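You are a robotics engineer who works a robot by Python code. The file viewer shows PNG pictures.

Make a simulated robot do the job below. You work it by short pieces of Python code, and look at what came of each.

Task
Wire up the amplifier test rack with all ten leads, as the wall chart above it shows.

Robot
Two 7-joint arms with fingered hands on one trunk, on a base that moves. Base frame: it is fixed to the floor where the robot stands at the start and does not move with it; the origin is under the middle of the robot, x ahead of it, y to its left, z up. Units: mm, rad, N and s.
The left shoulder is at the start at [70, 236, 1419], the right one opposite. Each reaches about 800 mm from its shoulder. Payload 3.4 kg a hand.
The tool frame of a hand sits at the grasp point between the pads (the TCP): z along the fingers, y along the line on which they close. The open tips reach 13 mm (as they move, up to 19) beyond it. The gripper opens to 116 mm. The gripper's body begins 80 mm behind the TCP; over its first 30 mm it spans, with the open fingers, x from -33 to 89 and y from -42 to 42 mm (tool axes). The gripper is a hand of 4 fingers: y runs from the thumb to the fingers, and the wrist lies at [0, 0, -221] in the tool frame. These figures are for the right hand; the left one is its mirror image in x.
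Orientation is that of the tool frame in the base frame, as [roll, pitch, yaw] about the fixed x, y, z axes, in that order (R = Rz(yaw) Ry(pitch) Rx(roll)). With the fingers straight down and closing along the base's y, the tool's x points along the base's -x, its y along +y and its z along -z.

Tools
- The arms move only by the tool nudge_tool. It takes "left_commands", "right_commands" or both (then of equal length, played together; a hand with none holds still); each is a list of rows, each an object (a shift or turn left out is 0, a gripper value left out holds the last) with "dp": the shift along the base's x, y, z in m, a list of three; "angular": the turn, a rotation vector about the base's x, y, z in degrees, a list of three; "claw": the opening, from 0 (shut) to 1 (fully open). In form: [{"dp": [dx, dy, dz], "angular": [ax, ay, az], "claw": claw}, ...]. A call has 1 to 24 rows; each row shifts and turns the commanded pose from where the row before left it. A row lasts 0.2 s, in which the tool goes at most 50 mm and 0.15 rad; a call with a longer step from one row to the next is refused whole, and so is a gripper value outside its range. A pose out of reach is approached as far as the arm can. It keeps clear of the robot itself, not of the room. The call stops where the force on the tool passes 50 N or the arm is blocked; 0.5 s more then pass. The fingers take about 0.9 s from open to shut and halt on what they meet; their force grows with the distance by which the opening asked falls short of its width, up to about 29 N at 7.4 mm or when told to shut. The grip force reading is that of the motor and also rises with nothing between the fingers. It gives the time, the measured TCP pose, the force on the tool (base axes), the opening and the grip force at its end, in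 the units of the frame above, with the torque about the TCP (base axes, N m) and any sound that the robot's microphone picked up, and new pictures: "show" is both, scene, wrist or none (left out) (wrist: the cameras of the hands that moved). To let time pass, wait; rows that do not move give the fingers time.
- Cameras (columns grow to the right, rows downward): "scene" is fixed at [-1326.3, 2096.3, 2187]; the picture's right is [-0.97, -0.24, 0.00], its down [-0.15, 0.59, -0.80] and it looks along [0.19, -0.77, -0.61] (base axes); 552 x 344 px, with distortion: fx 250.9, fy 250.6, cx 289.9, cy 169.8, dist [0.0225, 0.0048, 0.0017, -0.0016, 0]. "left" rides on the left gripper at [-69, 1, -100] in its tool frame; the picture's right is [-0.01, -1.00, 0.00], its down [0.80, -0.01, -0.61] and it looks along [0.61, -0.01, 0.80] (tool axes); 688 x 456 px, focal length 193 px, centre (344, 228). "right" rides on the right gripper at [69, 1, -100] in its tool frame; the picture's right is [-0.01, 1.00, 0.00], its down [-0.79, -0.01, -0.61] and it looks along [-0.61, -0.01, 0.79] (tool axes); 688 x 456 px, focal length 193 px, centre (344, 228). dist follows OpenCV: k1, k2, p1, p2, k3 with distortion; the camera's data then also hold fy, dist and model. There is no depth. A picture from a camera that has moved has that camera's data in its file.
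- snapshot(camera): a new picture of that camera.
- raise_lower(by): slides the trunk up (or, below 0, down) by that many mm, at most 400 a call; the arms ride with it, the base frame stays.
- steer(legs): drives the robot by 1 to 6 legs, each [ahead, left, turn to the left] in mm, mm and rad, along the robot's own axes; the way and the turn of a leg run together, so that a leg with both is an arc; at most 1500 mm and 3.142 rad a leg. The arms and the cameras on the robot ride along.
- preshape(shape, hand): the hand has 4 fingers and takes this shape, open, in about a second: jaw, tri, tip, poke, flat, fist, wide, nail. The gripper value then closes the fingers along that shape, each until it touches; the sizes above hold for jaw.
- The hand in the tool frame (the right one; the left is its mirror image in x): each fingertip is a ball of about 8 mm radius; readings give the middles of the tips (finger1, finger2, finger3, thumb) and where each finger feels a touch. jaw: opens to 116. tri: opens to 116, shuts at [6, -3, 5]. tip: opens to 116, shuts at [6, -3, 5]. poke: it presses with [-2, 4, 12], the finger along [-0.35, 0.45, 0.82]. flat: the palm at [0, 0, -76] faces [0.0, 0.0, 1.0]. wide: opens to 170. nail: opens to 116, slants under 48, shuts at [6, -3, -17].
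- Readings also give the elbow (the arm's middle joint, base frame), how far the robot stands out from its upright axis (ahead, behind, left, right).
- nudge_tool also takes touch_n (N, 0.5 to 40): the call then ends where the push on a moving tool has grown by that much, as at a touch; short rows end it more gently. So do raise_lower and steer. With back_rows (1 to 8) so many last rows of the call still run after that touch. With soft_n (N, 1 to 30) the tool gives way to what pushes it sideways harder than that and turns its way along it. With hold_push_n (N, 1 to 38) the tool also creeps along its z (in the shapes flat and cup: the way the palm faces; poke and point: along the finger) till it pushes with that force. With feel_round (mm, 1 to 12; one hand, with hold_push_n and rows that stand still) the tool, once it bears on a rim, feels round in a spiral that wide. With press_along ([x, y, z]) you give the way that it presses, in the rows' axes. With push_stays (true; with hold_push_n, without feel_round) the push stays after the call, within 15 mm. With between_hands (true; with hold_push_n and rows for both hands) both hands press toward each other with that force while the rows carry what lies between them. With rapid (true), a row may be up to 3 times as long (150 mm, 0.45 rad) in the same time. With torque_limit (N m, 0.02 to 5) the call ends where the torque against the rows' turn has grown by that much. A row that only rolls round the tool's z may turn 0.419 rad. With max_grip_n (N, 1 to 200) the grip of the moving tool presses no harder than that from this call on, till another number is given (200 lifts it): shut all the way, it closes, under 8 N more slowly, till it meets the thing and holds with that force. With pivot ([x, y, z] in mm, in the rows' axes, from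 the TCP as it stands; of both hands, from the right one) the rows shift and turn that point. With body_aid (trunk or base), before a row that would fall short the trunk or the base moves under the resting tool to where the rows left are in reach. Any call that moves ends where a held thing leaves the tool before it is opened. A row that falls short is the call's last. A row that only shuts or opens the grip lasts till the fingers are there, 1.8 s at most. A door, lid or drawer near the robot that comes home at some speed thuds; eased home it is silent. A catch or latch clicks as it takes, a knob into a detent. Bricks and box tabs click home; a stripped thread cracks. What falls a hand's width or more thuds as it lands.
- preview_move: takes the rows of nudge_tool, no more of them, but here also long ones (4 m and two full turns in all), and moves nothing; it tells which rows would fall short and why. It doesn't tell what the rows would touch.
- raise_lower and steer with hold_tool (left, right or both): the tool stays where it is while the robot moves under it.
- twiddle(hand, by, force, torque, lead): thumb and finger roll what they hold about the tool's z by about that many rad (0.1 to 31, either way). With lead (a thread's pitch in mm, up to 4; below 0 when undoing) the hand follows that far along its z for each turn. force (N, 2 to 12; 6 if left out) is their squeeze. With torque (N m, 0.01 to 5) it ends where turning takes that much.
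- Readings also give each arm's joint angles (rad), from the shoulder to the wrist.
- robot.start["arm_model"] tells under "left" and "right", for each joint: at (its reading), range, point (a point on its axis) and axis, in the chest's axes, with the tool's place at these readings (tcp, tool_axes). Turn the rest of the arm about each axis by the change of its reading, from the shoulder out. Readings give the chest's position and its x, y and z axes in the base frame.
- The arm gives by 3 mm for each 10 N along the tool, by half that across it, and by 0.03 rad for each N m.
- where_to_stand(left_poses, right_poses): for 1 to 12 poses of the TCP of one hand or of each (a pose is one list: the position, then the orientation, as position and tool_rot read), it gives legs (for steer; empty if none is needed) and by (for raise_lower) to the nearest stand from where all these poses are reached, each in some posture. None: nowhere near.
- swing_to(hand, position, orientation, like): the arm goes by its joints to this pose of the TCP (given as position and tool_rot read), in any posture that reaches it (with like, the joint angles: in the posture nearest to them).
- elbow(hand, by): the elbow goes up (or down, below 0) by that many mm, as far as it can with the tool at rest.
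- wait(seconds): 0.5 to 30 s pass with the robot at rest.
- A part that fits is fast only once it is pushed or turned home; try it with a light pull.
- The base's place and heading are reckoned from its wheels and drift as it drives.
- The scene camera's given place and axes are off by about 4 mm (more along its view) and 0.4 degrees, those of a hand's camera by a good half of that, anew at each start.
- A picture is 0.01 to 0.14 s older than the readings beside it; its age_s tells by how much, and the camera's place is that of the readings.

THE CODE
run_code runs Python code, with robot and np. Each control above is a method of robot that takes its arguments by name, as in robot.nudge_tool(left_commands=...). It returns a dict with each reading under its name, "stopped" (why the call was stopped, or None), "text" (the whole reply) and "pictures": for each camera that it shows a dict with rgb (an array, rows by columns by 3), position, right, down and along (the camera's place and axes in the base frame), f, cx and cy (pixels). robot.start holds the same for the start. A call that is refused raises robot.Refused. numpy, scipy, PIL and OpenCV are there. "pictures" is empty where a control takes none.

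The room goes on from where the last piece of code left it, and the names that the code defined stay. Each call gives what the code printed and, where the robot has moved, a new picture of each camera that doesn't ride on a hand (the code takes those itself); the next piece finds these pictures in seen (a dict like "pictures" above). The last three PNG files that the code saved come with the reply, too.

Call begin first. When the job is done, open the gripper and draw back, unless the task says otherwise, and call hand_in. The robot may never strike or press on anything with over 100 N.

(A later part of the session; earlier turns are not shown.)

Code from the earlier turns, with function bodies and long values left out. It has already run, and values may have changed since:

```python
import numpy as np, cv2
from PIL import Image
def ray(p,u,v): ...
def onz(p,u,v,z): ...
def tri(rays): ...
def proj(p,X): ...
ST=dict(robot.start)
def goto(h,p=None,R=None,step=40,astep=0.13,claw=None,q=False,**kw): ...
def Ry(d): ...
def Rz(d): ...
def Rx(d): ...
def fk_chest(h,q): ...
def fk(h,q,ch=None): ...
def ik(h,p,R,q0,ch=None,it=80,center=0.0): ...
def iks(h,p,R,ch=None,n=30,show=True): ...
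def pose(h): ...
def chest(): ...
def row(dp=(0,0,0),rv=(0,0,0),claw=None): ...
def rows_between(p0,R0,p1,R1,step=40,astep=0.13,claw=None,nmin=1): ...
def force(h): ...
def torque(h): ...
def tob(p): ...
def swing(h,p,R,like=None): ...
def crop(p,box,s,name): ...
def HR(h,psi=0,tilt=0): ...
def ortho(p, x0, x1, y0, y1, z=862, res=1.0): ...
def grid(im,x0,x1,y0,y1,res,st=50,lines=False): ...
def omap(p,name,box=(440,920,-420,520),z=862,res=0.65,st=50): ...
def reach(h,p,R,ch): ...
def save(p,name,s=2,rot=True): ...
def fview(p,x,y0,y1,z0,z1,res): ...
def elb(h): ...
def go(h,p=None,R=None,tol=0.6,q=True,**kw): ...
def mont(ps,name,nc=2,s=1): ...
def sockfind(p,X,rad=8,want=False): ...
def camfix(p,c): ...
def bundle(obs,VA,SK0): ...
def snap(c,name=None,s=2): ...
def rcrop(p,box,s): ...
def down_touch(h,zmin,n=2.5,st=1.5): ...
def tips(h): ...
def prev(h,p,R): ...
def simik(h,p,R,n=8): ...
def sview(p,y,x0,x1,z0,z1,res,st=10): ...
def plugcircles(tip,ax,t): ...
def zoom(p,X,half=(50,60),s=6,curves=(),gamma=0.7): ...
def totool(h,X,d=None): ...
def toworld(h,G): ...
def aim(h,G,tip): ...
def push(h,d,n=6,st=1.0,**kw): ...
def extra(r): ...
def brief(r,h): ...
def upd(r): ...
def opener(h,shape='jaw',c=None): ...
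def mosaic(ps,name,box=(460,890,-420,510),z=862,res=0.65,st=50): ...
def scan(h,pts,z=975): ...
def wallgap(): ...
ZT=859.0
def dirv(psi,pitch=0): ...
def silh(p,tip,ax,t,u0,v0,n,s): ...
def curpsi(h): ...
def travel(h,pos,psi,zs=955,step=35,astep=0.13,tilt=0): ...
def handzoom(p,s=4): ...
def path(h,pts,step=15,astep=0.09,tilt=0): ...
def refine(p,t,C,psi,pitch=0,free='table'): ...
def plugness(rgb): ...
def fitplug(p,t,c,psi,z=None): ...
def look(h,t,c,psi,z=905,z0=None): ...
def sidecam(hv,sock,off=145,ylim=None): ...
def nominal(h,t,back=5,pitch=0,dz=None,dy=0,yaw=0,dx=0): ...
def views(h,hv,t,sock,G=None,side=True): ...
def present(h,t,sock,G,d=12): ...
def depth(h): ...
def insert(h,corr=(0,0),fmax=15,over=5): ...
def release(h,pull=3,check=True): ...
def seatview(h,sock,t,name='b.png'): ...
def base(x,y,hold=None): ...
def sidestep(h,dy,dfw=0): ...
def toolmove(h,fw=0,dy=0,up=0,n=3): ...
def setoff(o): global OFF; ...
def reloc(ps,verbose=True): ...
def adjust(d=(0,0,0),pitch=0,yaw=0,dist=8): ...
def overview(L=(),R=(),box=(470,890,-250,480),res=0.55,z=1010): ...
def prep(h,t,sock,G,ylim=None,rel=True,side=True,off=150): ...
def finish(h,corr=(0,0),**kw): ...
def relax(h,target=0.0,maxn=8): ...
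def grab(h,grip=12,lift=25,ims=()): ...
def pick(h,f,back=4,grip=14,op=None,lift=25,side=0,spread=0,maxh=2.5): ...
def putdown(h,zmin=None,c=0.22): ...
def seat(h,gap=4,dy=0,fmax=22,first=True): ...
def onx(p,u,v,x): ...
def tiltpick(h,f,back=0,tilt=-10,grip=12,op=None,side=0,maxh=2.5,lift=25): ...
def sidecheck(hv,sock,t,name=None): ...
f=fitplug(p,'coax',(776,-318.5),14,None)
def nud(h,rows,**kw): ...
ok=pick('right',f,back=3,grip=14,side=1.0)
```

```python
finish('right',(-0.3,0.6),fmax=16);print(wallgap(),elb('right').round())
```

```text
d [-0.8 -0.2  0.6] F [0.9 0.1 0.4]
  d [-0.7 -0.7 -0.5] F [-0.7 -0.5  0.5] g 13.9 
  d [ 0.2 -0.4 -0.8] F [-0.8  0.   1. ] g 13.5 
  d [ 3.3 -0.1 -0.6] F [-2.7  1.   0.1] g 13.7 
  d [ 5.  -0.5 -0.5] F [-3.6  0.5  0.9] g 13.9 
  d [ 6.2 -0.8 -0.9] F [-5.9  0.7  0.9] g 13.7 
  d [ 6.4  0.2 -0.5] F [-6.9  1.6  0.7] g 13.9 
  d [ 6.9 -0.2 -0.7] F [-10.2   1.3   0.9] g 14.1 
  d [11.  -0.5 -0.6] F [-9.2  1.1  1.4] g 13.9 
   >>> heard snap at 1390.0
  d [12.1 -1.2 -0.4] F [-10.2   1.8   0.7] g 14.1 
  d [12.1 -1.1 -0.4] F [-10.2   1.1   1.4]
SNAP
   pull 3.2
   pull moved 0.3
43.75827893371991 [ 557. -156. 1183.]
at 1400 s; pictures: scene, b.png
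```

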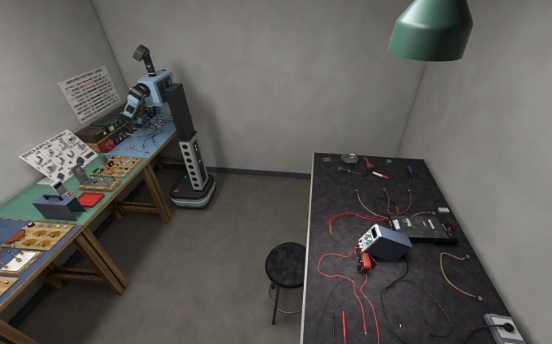

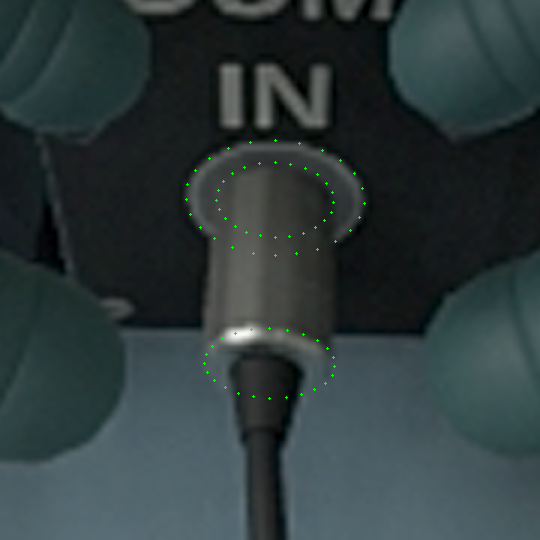

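```python
goto('right',[780,-280,935],HR('right',10),step=15)
f=look('right','coax',(781,-266.5),12.5)
Image.fromarray(np.hstack([f['im'],cv2.resize(np.ascontiguousarray(f['p']['rgb'][::-1,::-1]),(664,440))])).save('a.png')
omap(f['p'],'b.png',(690,870,-360,-180),ZT+6,0.25)
```

```text
right t 1401.2  p [ 780.7 -279.1  935.1] z [-0. -0. -1.] y [-0.17  0.99 -0.  ] F [ 0.4 -0.2 -0.5] w 24.6 g 0.0
  coarse [ 788.04 -252.22  867.4 ] -58.6
plug [ 787.7  -252.28  867.4 ] -58.5 score 0.59
at 1403 s; pictures: scene, a.png, b.png
```

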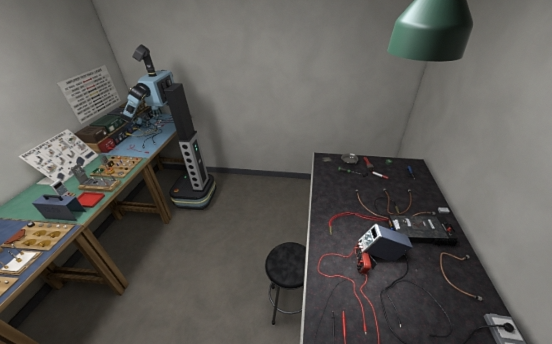

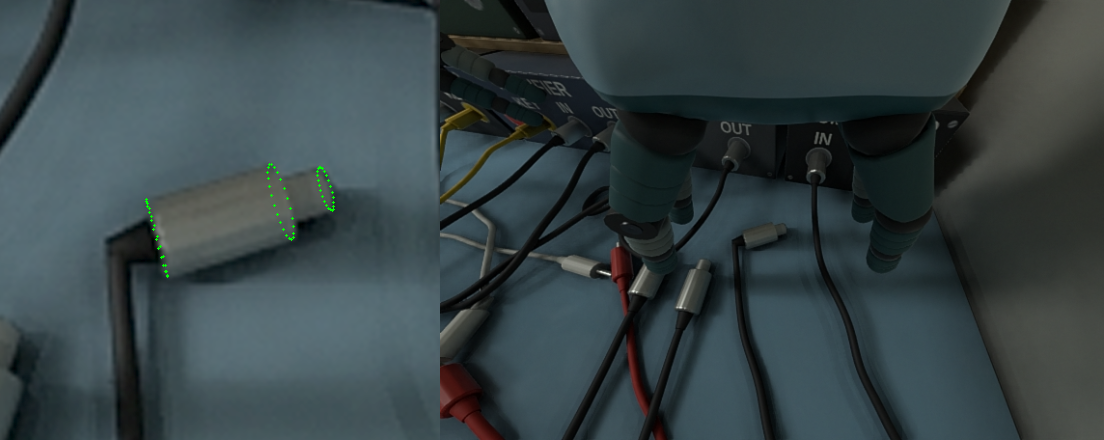

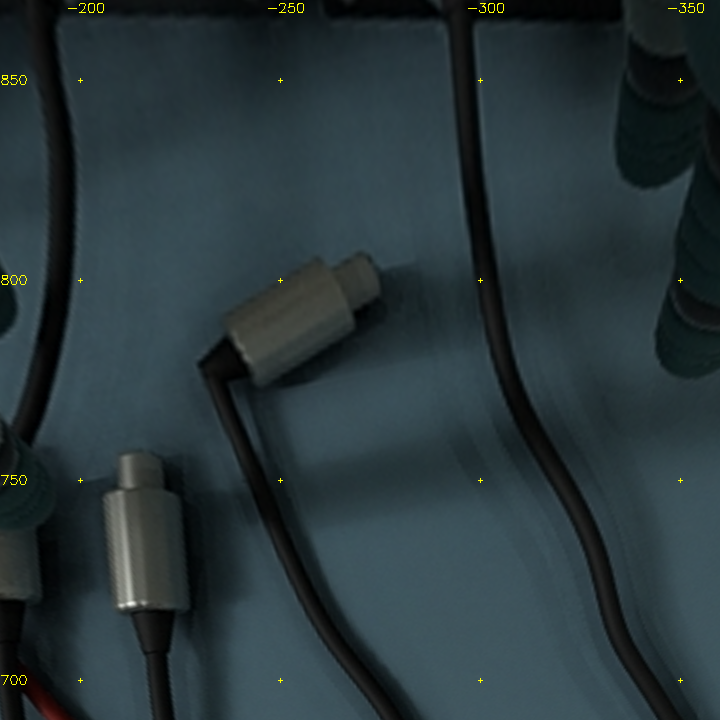

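```python
nud('right',[row(claw=0.2)])
go('right',[778,-243,900],HR('right',-58.5),tol=3,step=15)
ok=pick('right',f,back=-3,grip=12,lift=15);print(ok)
```

```text
first touch z 854.5 now 854.6 mat 851.2 [None, [-16.5, 66.5, -43.1], None, None]
NOT ON THE MAT
False
at 1414 s; pictures: scene, a.png
```

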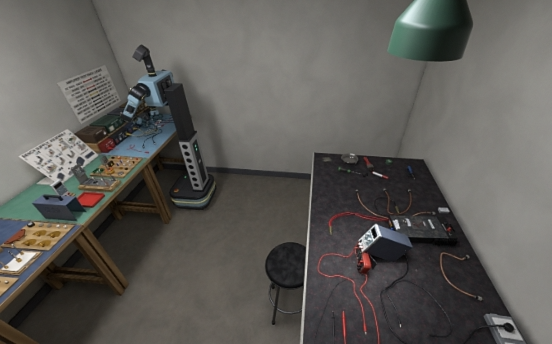

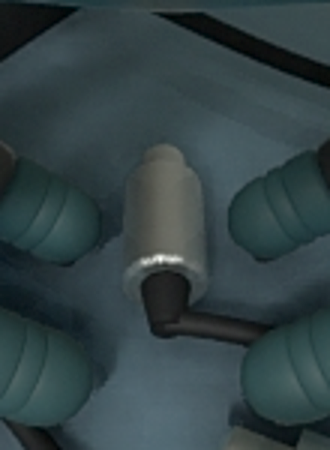

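```python
h='right'
nud(h,[row([0,0,2]),row()])
toolmove(h,dy=-18,n=8);tips(h)
r=nud(h,[row([0,0,-1.5])]*5,touch_n=2.5);brief(r,h);tips(h)
toolmove(h,dy=3,up=0.5,n=2)
r=nud(h,[row()]*4,hold_push_n=4);brief(r,h);tips(h)
p=snap('right');Image.fromarray(np.hstack([handzoom(p,4),cv2.resize(np.ascontiguousarray(p['rgb'][::-1,::-1]),(905,600))])).save('a.png')
```

```text
tips [[18.9, 20.8, -17.8], [-19.2, 19.7, -18.0], [-19.0, -20.3, -18.7], [19.4, -19.4, -18.0]] touch [None, [-14.8, 13.9, -14.4], None, None]
right t 1418.3 STOP:stopped in row 5 (right hand): the force on the tool changed by as much as was asked p [ 763.2 -246.9  853.5] z [-0.01 -0.   -1.  ] y [ 0.85  0.52 -0.01] F [1.1 0.6 0.7] w 24.5 g 0.1
   tips [[18.8, 20.8, -16.6], [-18.9, 20.3, -17.9], [-19.0, -20.3, -18.7], [19.5, -20.9, -17.4]] touch None
right t 1420.3  p [ 766.5 -245.5  851.9] z [-0. -0. -1.] y [ 0.85  0.52 -0.01] F [-0.6 -0.6  3.8] w 24.8 g 0.0
   tips [[19.0, 20.9, -17.6], [-19.0, 21.0, -17.5], [-19.0, -20.3, -18.7], [18.6, -19.4, -17.1]] touch [[18.9, 19.1, -7.7], [-17.8, 17.9, -8.1], None, [23.2, -18.0, -8.0]]
at 1420 s; pictures: scene, a.png
```

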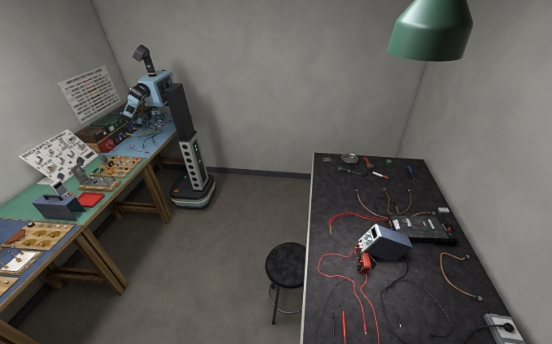

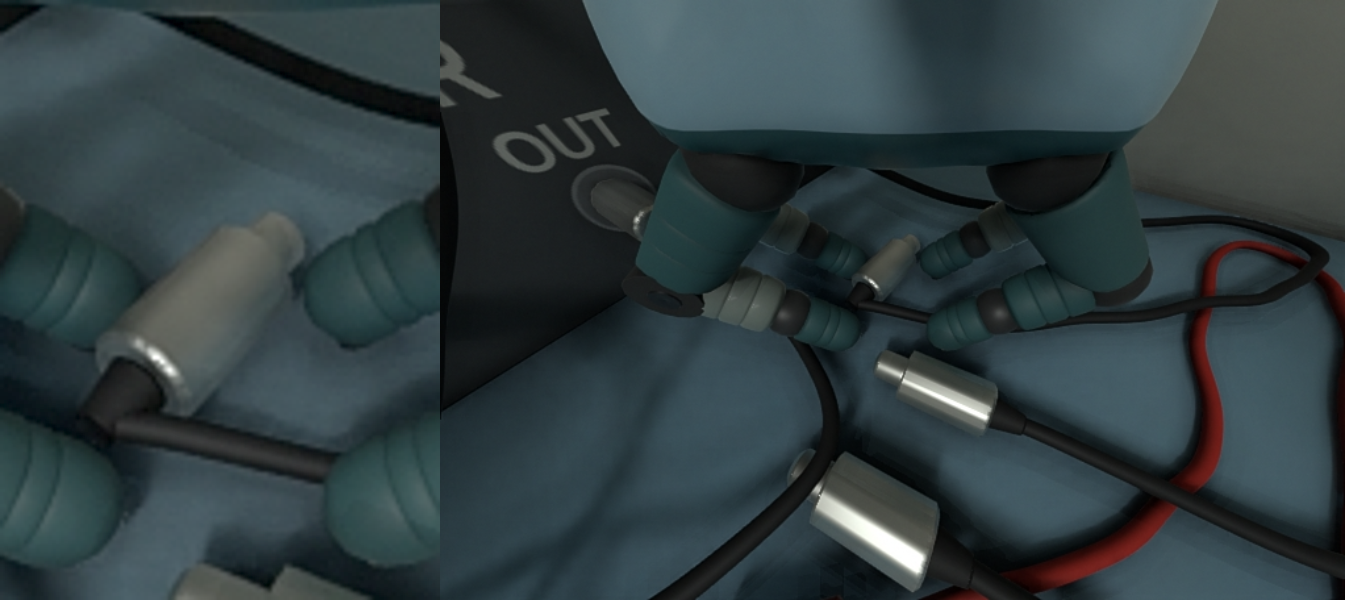

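```python
r=nud(h,[row(claw=0.17),row(claw=0.13),row(claw=0.09),row(claw=0.0),row(),row()],max_grip_n=6,hold_push_n=3);brief(r,h);tips(h)
p=snap('right');Image.fromarray(np.hstack([handzoom(p,4),cv2.resize(np.ascontiguousarray(p['rgb'][::-1,::-1]),(905,600))])).save('a.png')
```

```text
right t 1421.5 STOP:stopped in row 2 (right hand): the held thing left the tool p [ 766.2 -246.8  850.8] z [-0.01 -0.   -1.  ] y [ 0.85  0.52 -0.01] F [0.9 0.2 0.9] w 16.1 g 5.7
   tips [[19.0, 14.0, -20.6], [-19.0, 15.3, -18.2], [-18.2, -16.7, -18.0], [19.2, -14.0, -18.9]] touch [[12.1, 12.1, -17.9], [-16.6, 9.8, -17.8], [-21.0, -10.7, -18.1], None]
at 1422 s; pictures: scene, a.png
```

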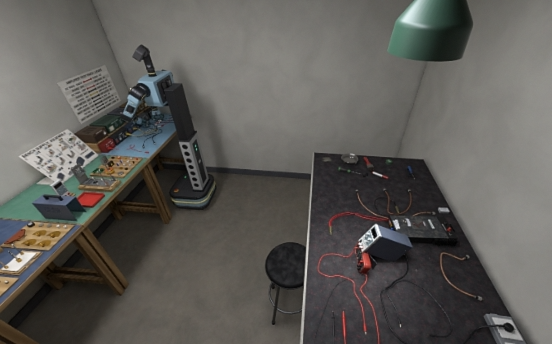

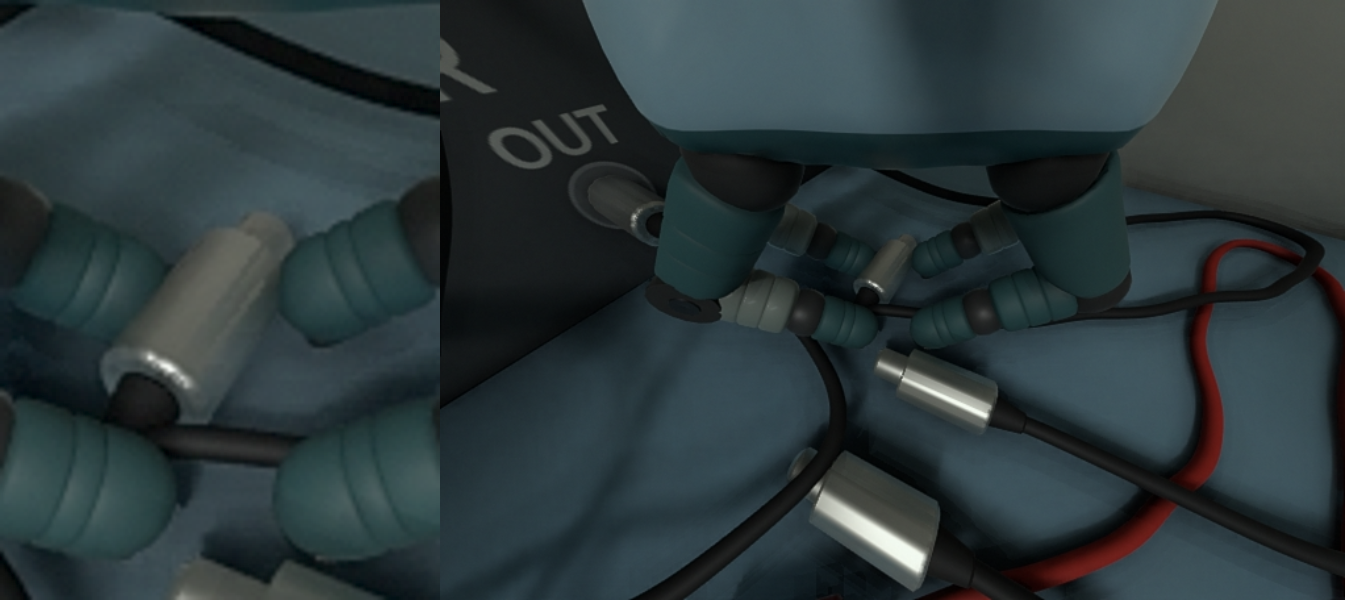

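```python
r=nud(h,[row(claw=0.0),row(),row()],max_grip_n=8)
r=nud(h,[row([-0.7,-0.5,4])]*5);brief(r,h);tips(h)
p1=snap(h)
if ST.get('right_touch'):
    path(h,[(762,-262,872,-10),(782,-268,870,22)],step=8,astep=0.07);tips(h)
p2=snap(h)
mont([handzoom(p1,3),handzoom(p2,3)],'a.png',2)
```

```text
right t 1424.5  p [ 763.  -248.9  870.7] z [-0.01 -0.   -1.  ] y [ 0.85  0.52 -0.01] F [1.2 0.9 0.8] w 4.6 g 7.9
   tips [[19.1, 7.0, -20.0], [-18.8, 13.3, -16.9], [-19.5, -13.8, -15.6], [18.5, -6.8, -20.2]] touch [None, [-16.8, 8.2, -17.1], [-20.2, -8.7, -15.8], None]
right t 1430.6  p [ 782.4 -267.8  871.1] z [ 0.  0. -1.] y [-0.37  0.93  0.  ] F [-1.5 -0.2  0.3] w 4.5 g 8.1
   tips [[19.2, 6.0, -20.9], [-18.8, 13.3, -16.9], [-19.5, -13.8, -15.6], [18.5, -6.8, -20.2]] touch [None, [-17.7, 8.4, -17.3], [-20.1, -8.7, -16.0], None]
at 1431 s; pictures: scene, a.png
```

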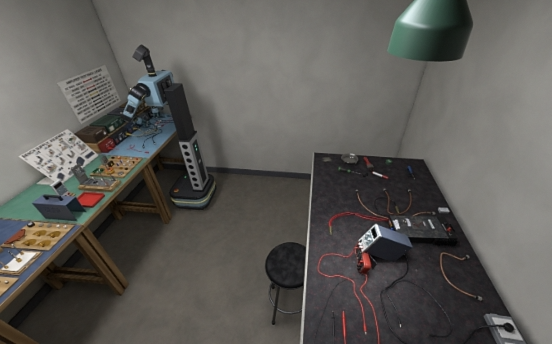

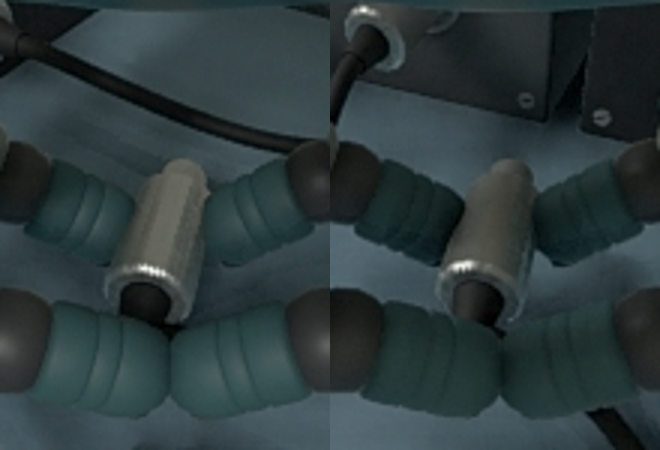

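```python
path(h,[(790,-252,870,10)],step=8,astep=0.07)
putdown(h,zmin=853)
p=snap(h);f=fitplug(p,'coax',(803,-249),-2,None);f['p']=p;print(f['c'],f['psi'],f['score'],pose(h)[0])
Image.fromarray(np.hstack([f['im'],cv2.resize(np.ascontiguousarray(f['p']['rgb'][::-1,::-1]),(664,440))])).save('a.png')
```

```text
right t 1431.6  p [ 790.3 -252.   869.3] z [-0.01 -0.   -1.  ] y [-0.18  0.98  0.  ] F [-0.5 -0.6  0.3] w 4.5 g 7.8
   put down at [ 790.2 -252.9  863.6]
  coarse [ 819.03 -245.99  867.4 ] -4.1
[ 816.11 -245.99  867.4 ] -3.7379247609133404 0.5169466510415077 [ 790.55 -251.93  926.  ]
at 1437 s; pictures: scene, a.png
```

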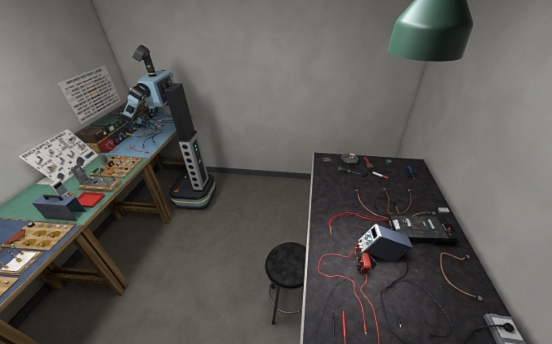

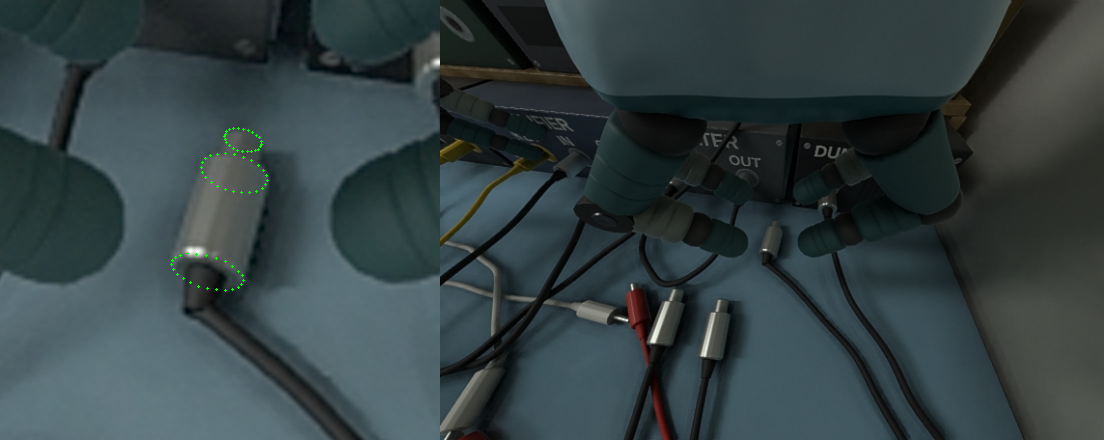

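```python
f['c']=np.array([817,-246,867.4])
ok=pick('right',f,back=4,grip=14);print(ok)
if not ok:
    p=snap('right');Image.fromarray(np.hstack([handzoom(p,4),cv2.resize(np.ascontiguousarray(p['rgb'][::-1,::-1]),(905,600))])).save('a.png')
```

```text
first touch z 865.0 now 863.6 mat 851.2 None
NOT ON THE MAT
False
at 1443 s; pictures: scene, a.png
```

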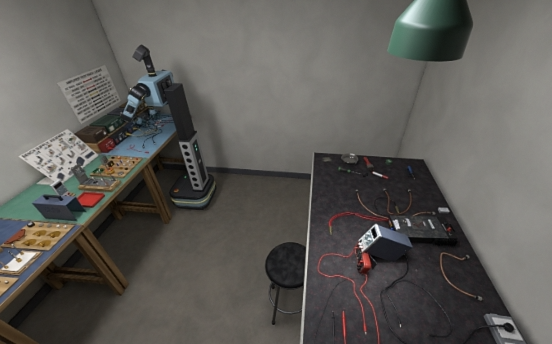

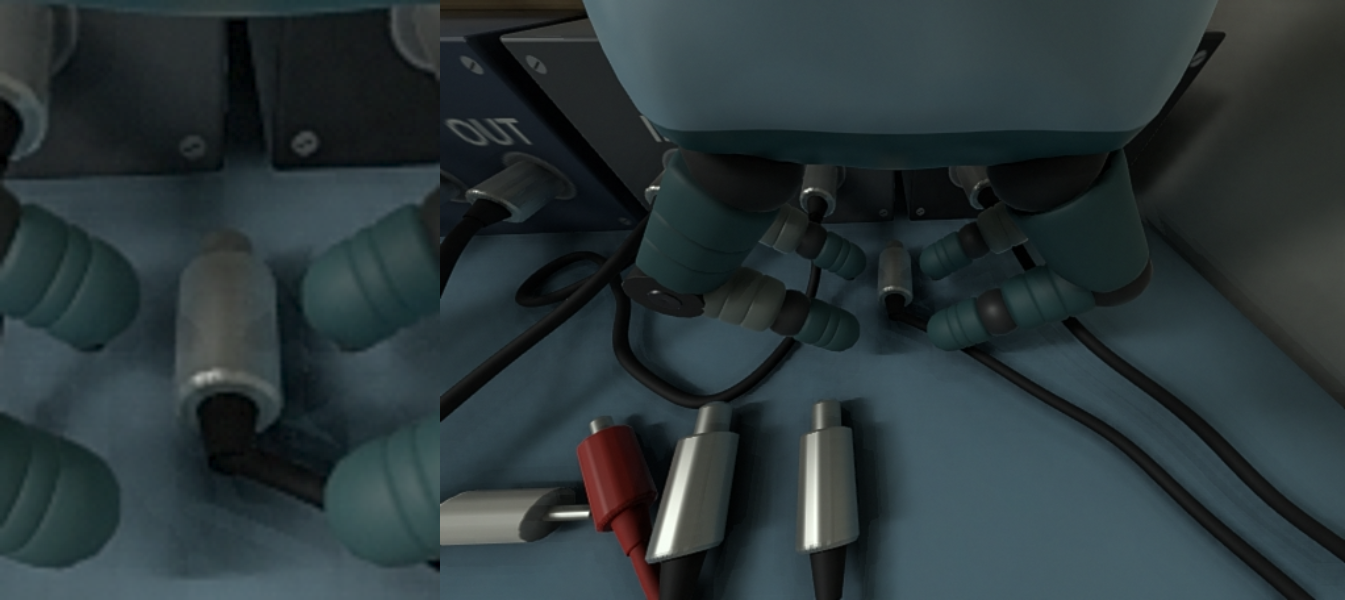

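```python
nud(h,[row([-1,0,8])]*3+[row([-3,0,10])]*2)
upd(robot.preshape(shape='jaw',hand=h));nud(h,[row(claw=0.25)])
P=f['c']-dirv(-4)*(19+2)
go(h,[P[0],P[1],895],HR(h,-4),tol=1,step=15)
r=goto(h,[P[0],P[1],873],HR(h,-4),step=2.5,touch_n=2.5);tips(h)
p1=snap(h)
if pose(h)[0][2]<876:
    r=nud(h,[row(claw=0.18),row(claw=0.12),row(claw=0.0),row(),row()],max_grip_n=3);brief(r,h);tips(h)
p2=snap(h);mont([handzoom(p1,3),handzoom(p2,3)],'a.png',2)
```

```text
right t 1451.1 STOP:stopped in row 8 (right hand): the force on the tool changed by as much as was asked p [ 795.6 -244.   882.7] z [ 0.  0. -1.] y [0.07 1.   0.  ] F [-1.2 -0.6  0.7] w 28.3 g 0.0
   tips [[18.9, 22.7, 5.7], [-18.5, 21.5, 4.4], [-19.1, -22.4, 4.4], [19.1, -21.9, 4.8]] touch None
at 1451 s; pictures: scene, a.png
```

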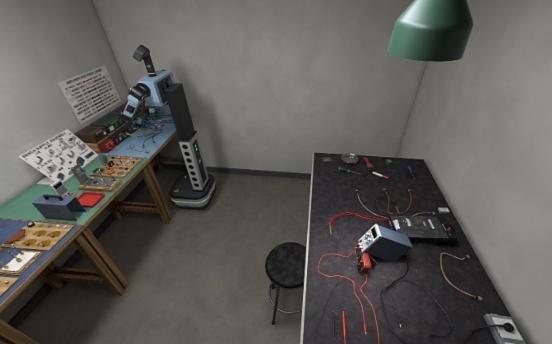

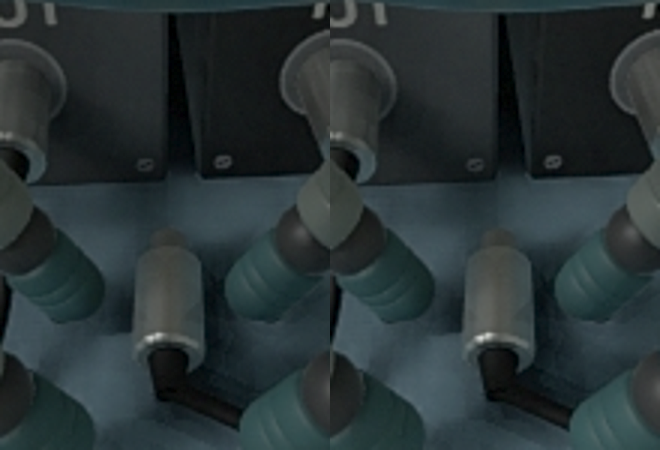

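```python
nud(h,[row([-2,-1,7])]*3)
go(h,[765,-265,915],HR(h,25),tol=2,step=12);nud(h,[row(claw=0.6)])
p=snap(h);omap(p,'a.png',(690,870,-360,-180),ZT+4,0.25)
Image.fromarray(cv2.resize(np.ascontiguousarray(p['rgb'][::-1,::-1]),(905,600))).save('b.png')
```

```text
at 1454 s; pictures: scene, a.png, b.png
```

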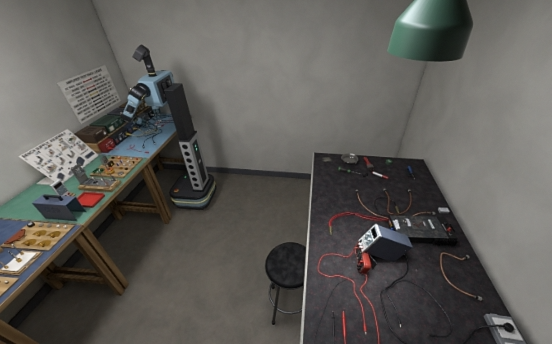

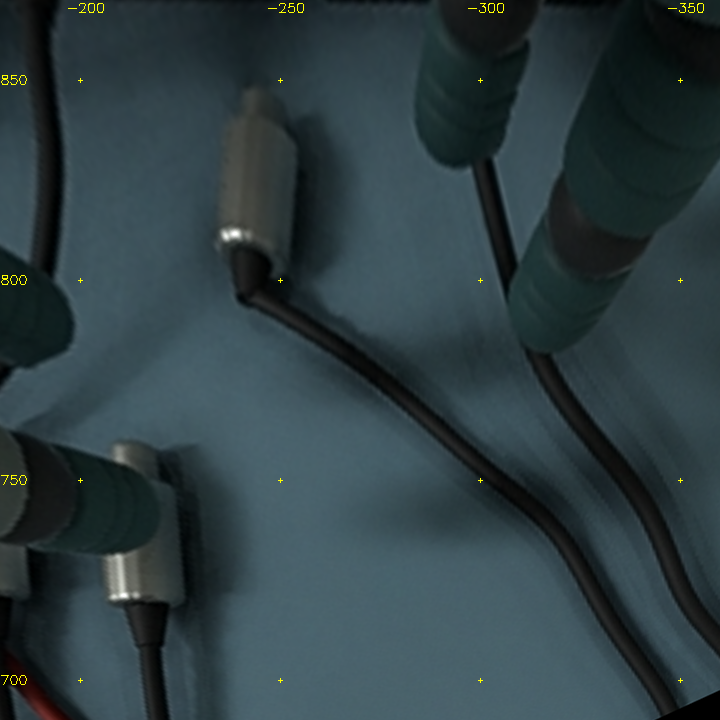

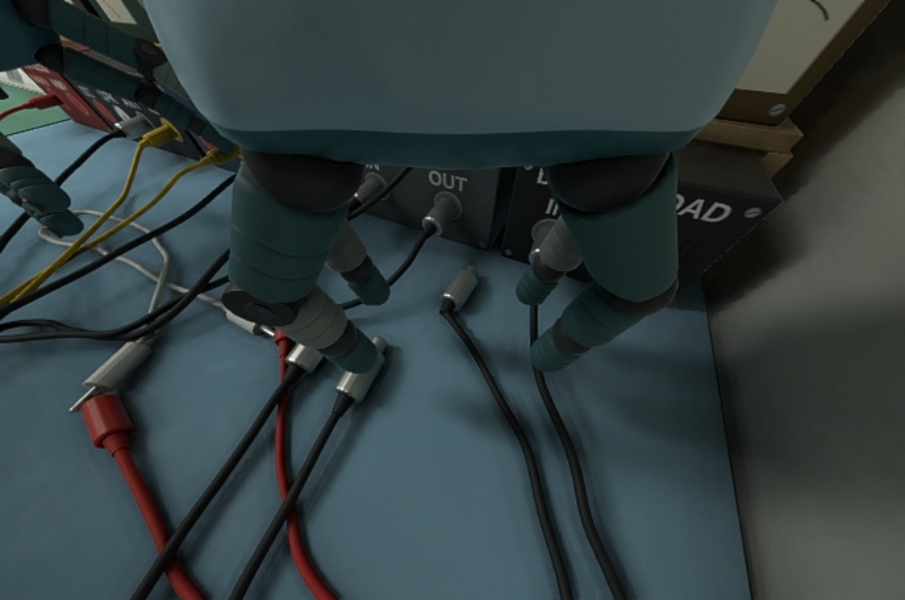

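```python
f=fitplug(p,'coax',(817,-246),-4,None);print(f['c'],f['psi'],f['score'])
Bt=f['c']-dirv(f['psi'])*(13.75+7);psi=10;P=Bt-dirv(psi)*19
nud(h,[row(claw=0.16)])
go(h,[P[0],P[1],893],HR(h,psi),tol=1,step=12)
r=goto(h,[P[0],P[1],873],HR(h,psi),step=2.5,touch_n=3);tips(h)
p1=snap(h)
if pose(h)[0][2]<877:
    r=nud(h,[row(claw=0.1),row(claw=0.0),row(),row()],max_grip_n=5);brief(r,h);tips(h)
p2=snap(h);mont([handzoom(p1,3),handzoom(p2,3)],'a.png',2)
```

```text
coarse [ 818.26 -244.81  867.4 ] -3.7
[ 816.2 -245.3  867.4] -3.887120131450794 0.5028538405895233
right t 1460.2  p [ 776.9 -247.   873.9] z [-0.  0. -1.] y [-0.17  0.99  0.  ] F [0.1 0.2 1.1] w 18.0 g 0.0
   tips [[19.5, 17.7, 5.4], [-19.0, 16.7, 4.9], [-18.4, -17.1, 4.9], [19.3, -17.4, 4.7]] touch [[17.6, 18.7, 13.9], None, None, [17.9, -18.4, 14.2]]
right t 1461.2 STOP:stopped in row 2 (right hand): the held thing left the tool p [ 776.9 -246.1  874. ] z [ 0.  0. -1.] y [-0.17  0.99  0.  ] F [ 0.3 -0.5  0.2] w 12.3 g 5.2
   tips [[19.2, 7.0, 1.4], [-19.1, 10.4, 2.0], [-18.5, -10.3, 2.3], [18.8, -11.2, 3.9]] touch [None, [-19.0, 4.2, 3.9], [-22.3, -4.5, 2.8], None]
at 1461 s; pictures: scene, a.png
```

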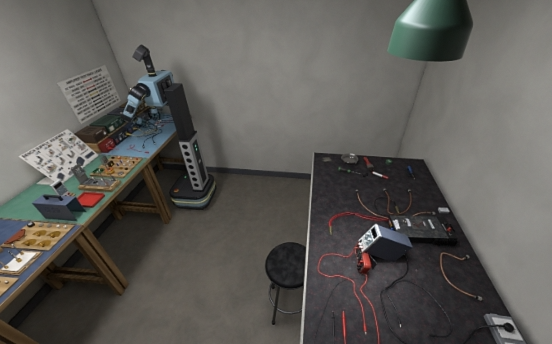

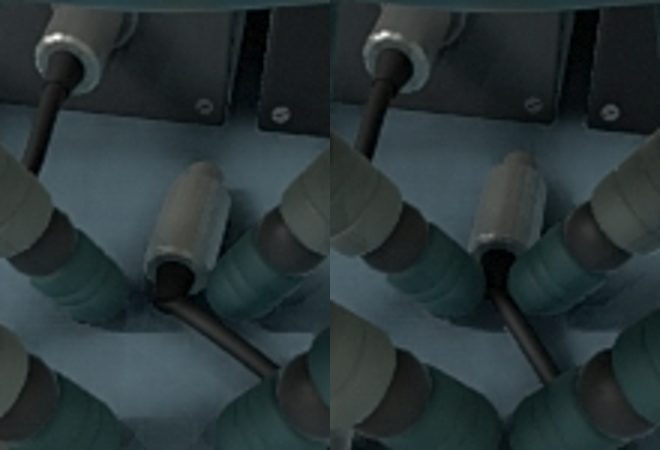

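```python
r=nud(h,[row(claw=0.0),row(),row([0,0,2])],max_grip_n=6)
r=nud(h,[row([-3,-2.2,0.5])]*8+[row([-3.5,0,0])]*8);brief(r,h);tips(h)
r=nud(h,[row([3.5,0,-0.8])]*6);brief(r,h);tips(h)
p1=snap(h)
nud(h,[row(claw=0.12),row(claw=0.2),row()]);nud(h,[row([0,0,8])]*4)
c=pose(h)[0]+dirv(10)*40;nud(h,[row(claw=0.6)])
p=snap(h);f=fitplug(p,'coax',c[:2],0,None);f['p']=p;print(f['c'],f['psi'],f['score'],pose(h)[0])
Image.fromarray(np.hstack([f['im'],cv2.resize(np.ascontiguousarray(f['p']['rgb'][::-1,::-1]),(664,440))])).save('a.png')
```

```text
right t 1465.8  p [ 724.7 -264.2  877.5] z [ 0.  0. -1.] y [-0.17  0.99  0.  ] F [0.1 0.3 0.1] w 5.4 g 6.0
   tips [[19.0, 4.3, 3.1], [-18.8, 9.8, 3.4], [-18.7, -10.2, 4.0], [19.8, -7.5, 3.1]] touch [None, [-19.2, 3.0, 5.3], [-19.8, -4.2, 4.6], None]
right t 1467.5  p [ 744.7 -264.5  874.3] z [-0. -0. -1.] y [-0.17  0.99 -0.  ] F [-2.8  0.   3. ] w 4.9 g 5.2
   tips [[19.0, 6.3, 3.5], [-18.8, 9.8, 3.4], [-18.7, -10.2, 4.0], [19.8, -7.5, 3.1]] touch [None, [-18.8, 3.1, 4.8], [-20.0, -3.7, 4.9], None]
  coarse [ 795.21 -254.72  867.4 ] -8.8
[ 791.71 -254.36  867.4 ] -9.19923677200249 0.5145203322172165 [ 744.52 -264.29  906.1 ]
at 1472 s; pictures: scene, a.png
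```

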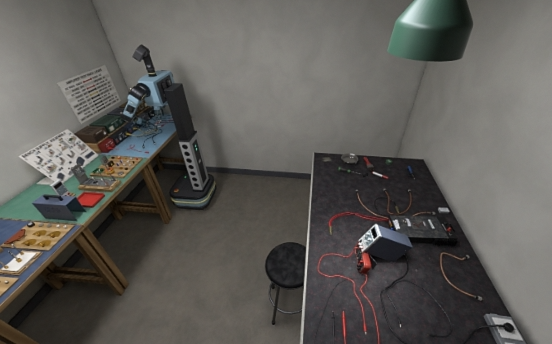

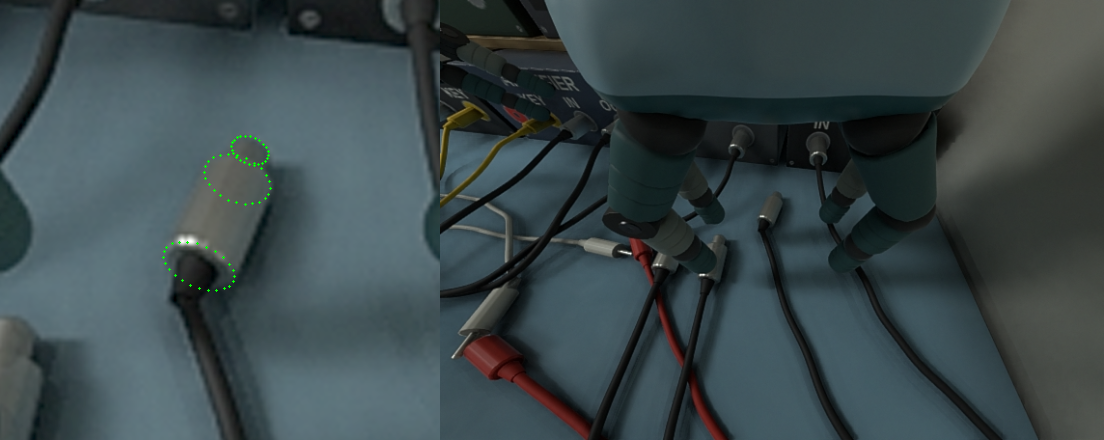

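```python
f['c']=np.array([793,-254.5,867.4]);f['psi']=-3
ok=pick('right',f,back=3,grip=14,side=-2,spread=0.12);print(ok)
if not ok:
    p=snap('right');Image.fromarray(np.hstack([handzoom(p,4),cv2.resize(np.ascontiguousarray(p['rgb'][::-1,::-1]),(905,600))])).save('a.png')
```

```text
first touch z 852.5 now 852.2 mat 851.2 [None, None, [-19.8, -18.0, -8.0], [17.5, -19.5, -7.5]]
right t 1483.5  p [ 771.3 -256.3  875.1] z [ 0. -0. -1.] y [ 0.05  1.   -0.  ] F [-0.   0.5  0.1] w 4.5 g 14.1
   tips [[19.4, 7.8, -18.6], [-19.0, 12.9, -17.9], [-18.6, -13.2, -18.4], [18.5, -7.5, -18.8]] touch [None, [-18.9, 8.3, -17.9], [-19.1, -8.5, -19.4], None]
True
at 1484 s; pictures: scene, a.png
```

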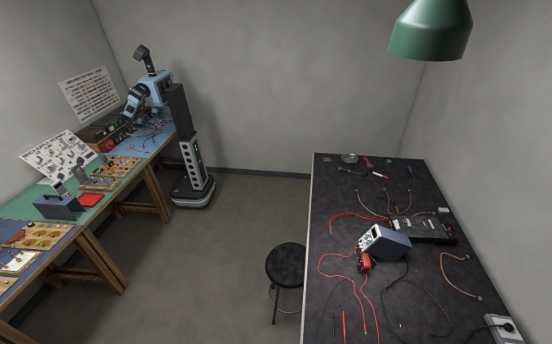

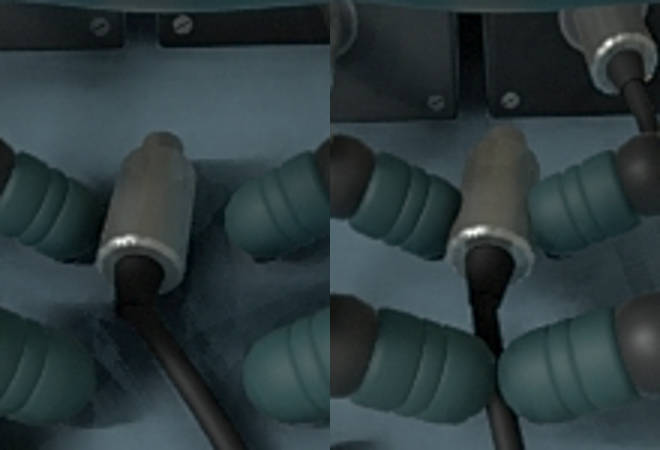

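```python
path('right',[(772,-275,920,0),(795,-291,975,0),(845,-292,992,0)],step=18);print(wallgap(),elb('right').round())
goto('left',[780,40,1000],HR('left',-60,30))
prep('right','coax','watt_out',nominal('right','coax',back=4,yaw=-4),ylim=-10);print(wallgap(),elb('right').round())
```

```text
right t 1486.7  p [ 844.  -292.7  992.8] z [-0.  0. -1.] y [-0.  1.  0.] F [0.3 0.5 0.4] w 4.5 g 13.9
50.865755064896746 [ 566. -170. 1195.]
left t 1488.1  p [ 780.7   39.6 1001.7] z [ 0.25 -0.43 -0.87] y [-0.86 -0.5   0.  ] F [0.1 0.1 0.3] w 115.5 g 0.0
left t 1494.8  p [ 849.2   -8.8 1020.1] z [ 0.09 -0.64 -0.77] y [-0.99 -0.14  0.  ] F [-0.6 -0.4  1.4] w 115.5 g 0.0
   q [0.794, 0.026, -1.134, 1.086, 1.134, -0.911, -2.255] elbow [ 628.  361. 1237.]
reloc 4 ['counter', 'watt_out', 'swr_ant', 'counter'] off [-1.4 -6.3 -8.4] rms px 0.55
right t 1497.5  p [ 872.4 -291.3  978.6] z [-0. -0. -1.] y [-0.07  1.   -0.  ] F [-0.6 -0.2 -0.7] w 4.5 g 13.9
tip-socket [-11.9   2.2  -0.4] axis [ 1.   -0.   -0.01]
51.82469164579129 [ 587. -169. 1212.]
at 1498 s; pictures: scene, a.png
```

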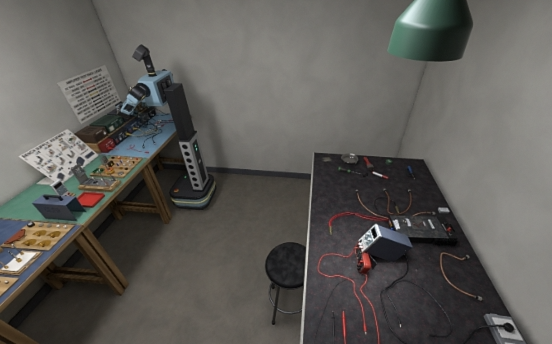

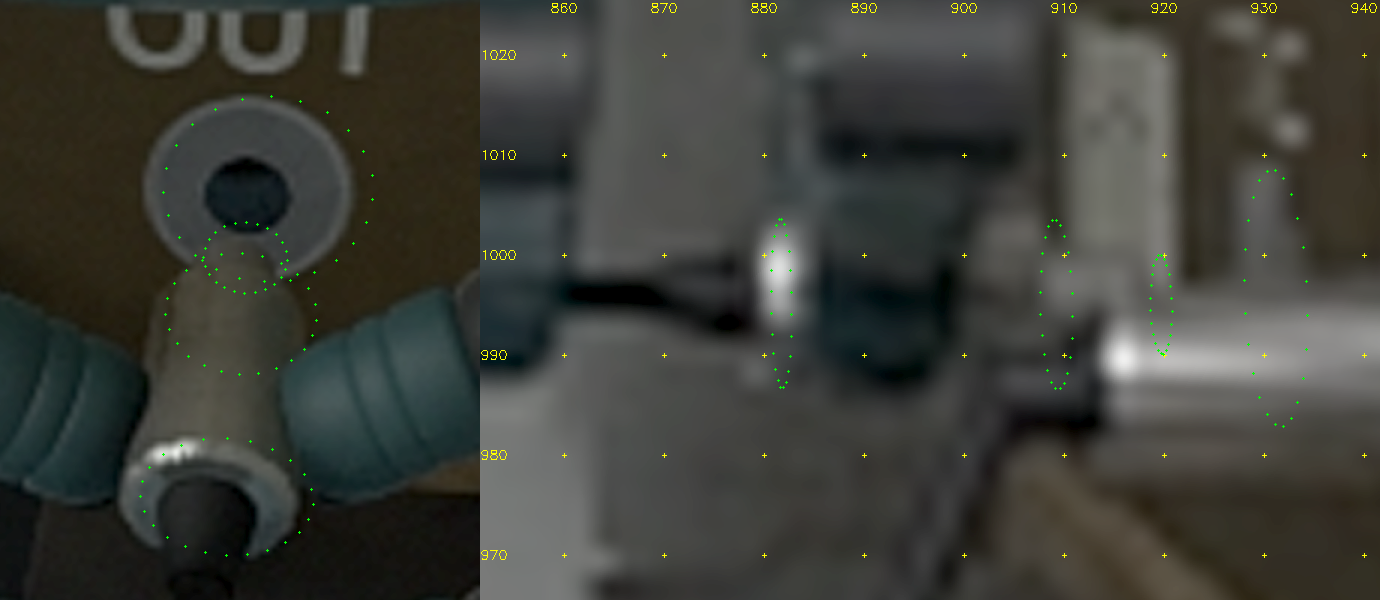

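```python
adjust((-1.5,-0.8,0.5),pitch=-1.5,yaw=1.0)
views('right','left','coax','watt_out')
```

```text
right t 1498.8  p [ 878.8 -291.4  976.9] z [ 0.03 -0.   -1.  ] y [-0.05  1.   -0.01] F [ 0.   0.1 -0.4] w 4.5 g 13.7
tip-socket [-7.6  0.4 -0.1] axis [ 1. -0.  0.]
at 1499 s; pictures: scene, a.png
```

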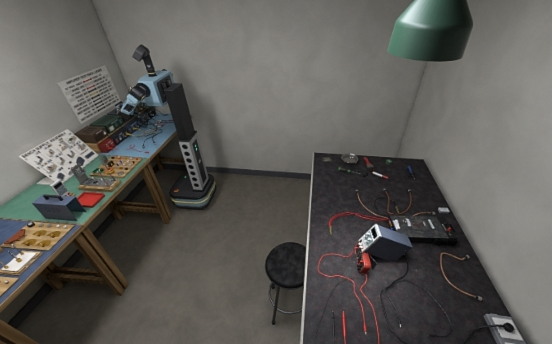

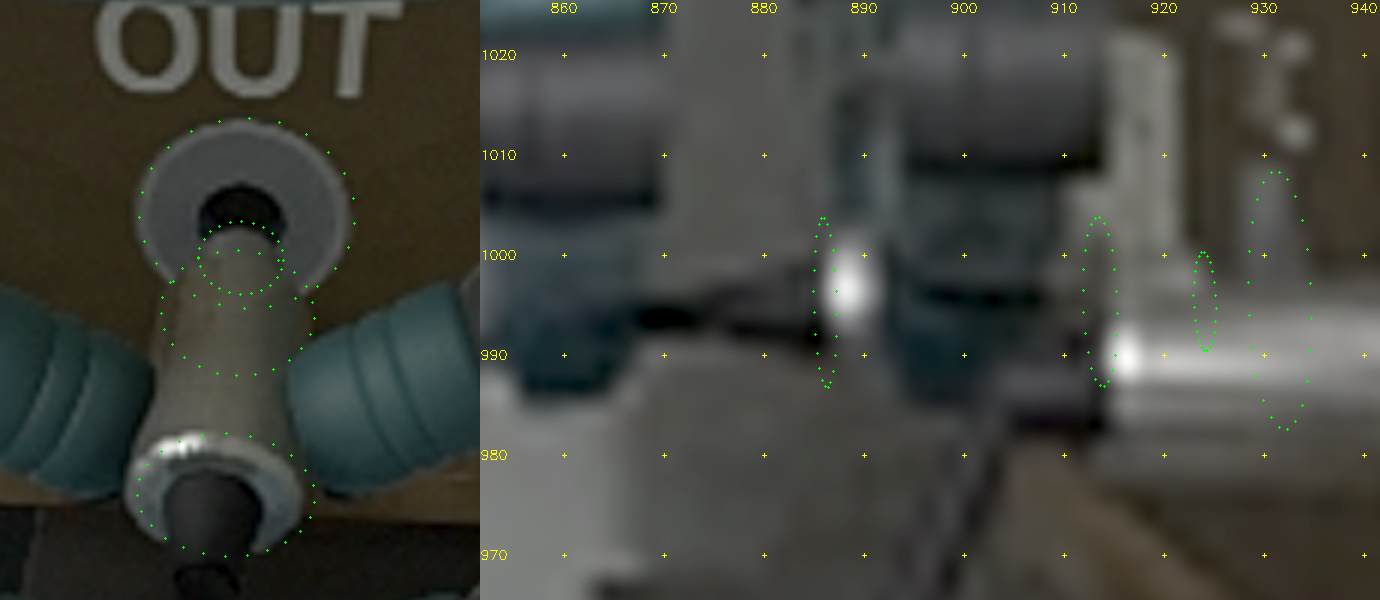

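```python
finish('right',(-0.2,0.5),fmax=16);print(wallgap(),elb('right').round())
```

```text
d [-2.4 -0.3 -0.5] F [-0.5 -0.  -0.4]
  d [-1.4 -0.1  0.8] F [-0.7 -0.3  0.1] g 13.8 
  d [ 0.5  0.2 -0. ] F [-2.4  0.4  1. ] g 14.5 
  d [ 2.8 -0.9  0.4] F [-3.3  0.3  0.4] g 14.3 
  d [3.5 0.6 1.7] F [-4.2  1.   0.3] g 14.5 
  d [5.5 0.7 0.2] F [-8.   1.  -0.2] g 14.0 
  d [ 6.5 -0.4 -0.8] F [-11.1   0.3   1.6] g 14.7 
   >>> heard snap at 1507.9
  d [ 8.3 -2.1  1.1] F [-8.8  0.4  0.3] g 13.4 
  d [10.3 -0.2 -0.4] F [-9.5  0.1  0.6]
SNAP
   pull 4.2
   pull moved -0.7
45.70036472973459 [ 601. -173. 1224.]
at 1515 s; pictures: scene, b.png
```

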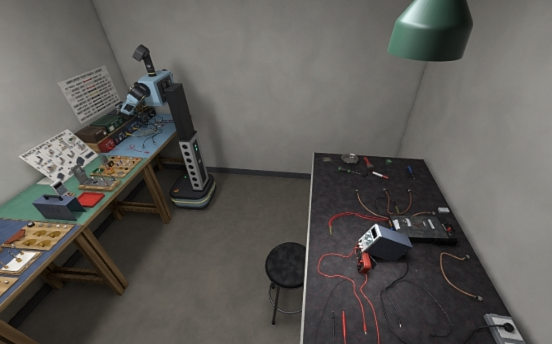

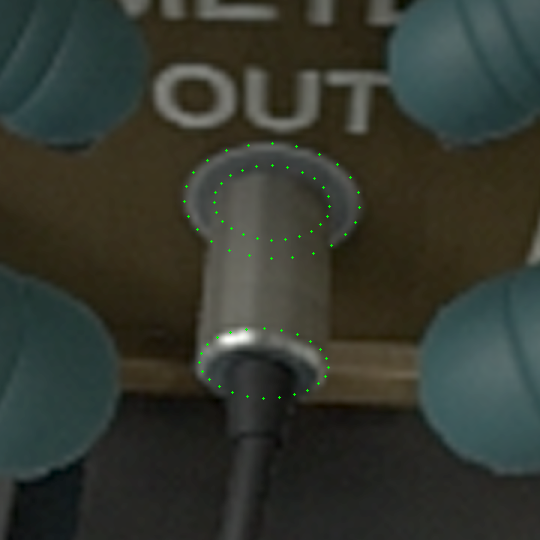

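```python
goto('right',[820,-275,1040],HR('right',0),step=20)
goto('left',[780,60,1040],HR('left',-40,20));travel('left',[740,330,1020],0,zs=1000)
upd(robot.preshape(shape='jaw',hand='right'))
M=overview(R=[(790,-220),(770,-60),(690,-60),(660,-230)],L=[(790,150),(780,350),(660,350),(680,160)],box=(470,890,-420,500),res=0.65)
```

```text
right t 1516.1  p [ 819.9 -275.4 1041.3] z [ 0. -0. -1.] y [-0.  1. -0.] F [ 0.7 -0.7  0.1] w 24.3 g 0.1
left t 1518.1  p [ 778.7   60.8 1039. ] z [ 0.27 -0.22 -0.94] y [-0.64 -0.77 -0.  ] F [-0.4 -0.9 -0.1] w 115.5 g 0.0
at 1539 s; pictures: scene, a.png
```

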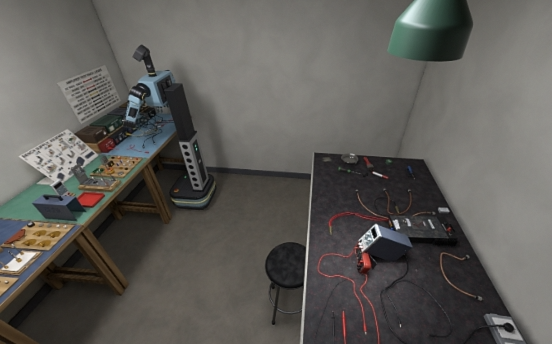

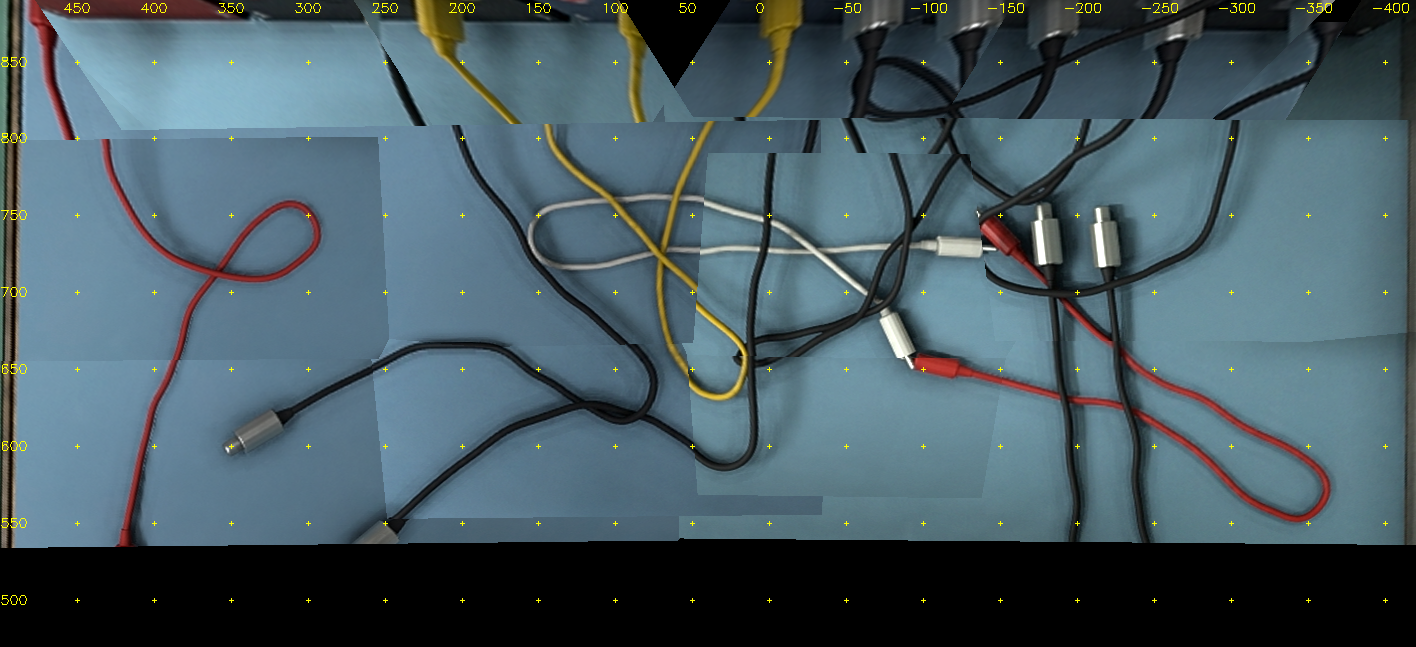

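```python
go('right',[745,-190,990],HR('right',0),tol=4);p1=snap('right')
go('right',[790,-190,1000],HR('right',0),tol=4);p2=snap('right')
omap(p2,'a.png',(600,880,-380,20),ZT+4,0.32)
Image.fromarray(cv2.resize(np.ascontiguousarray(p1['rgb'][::-1,::-1]),(1376,912))).save('b.png')
```

```text
at 1541 s; pictures: scene, a.png, b.png
```

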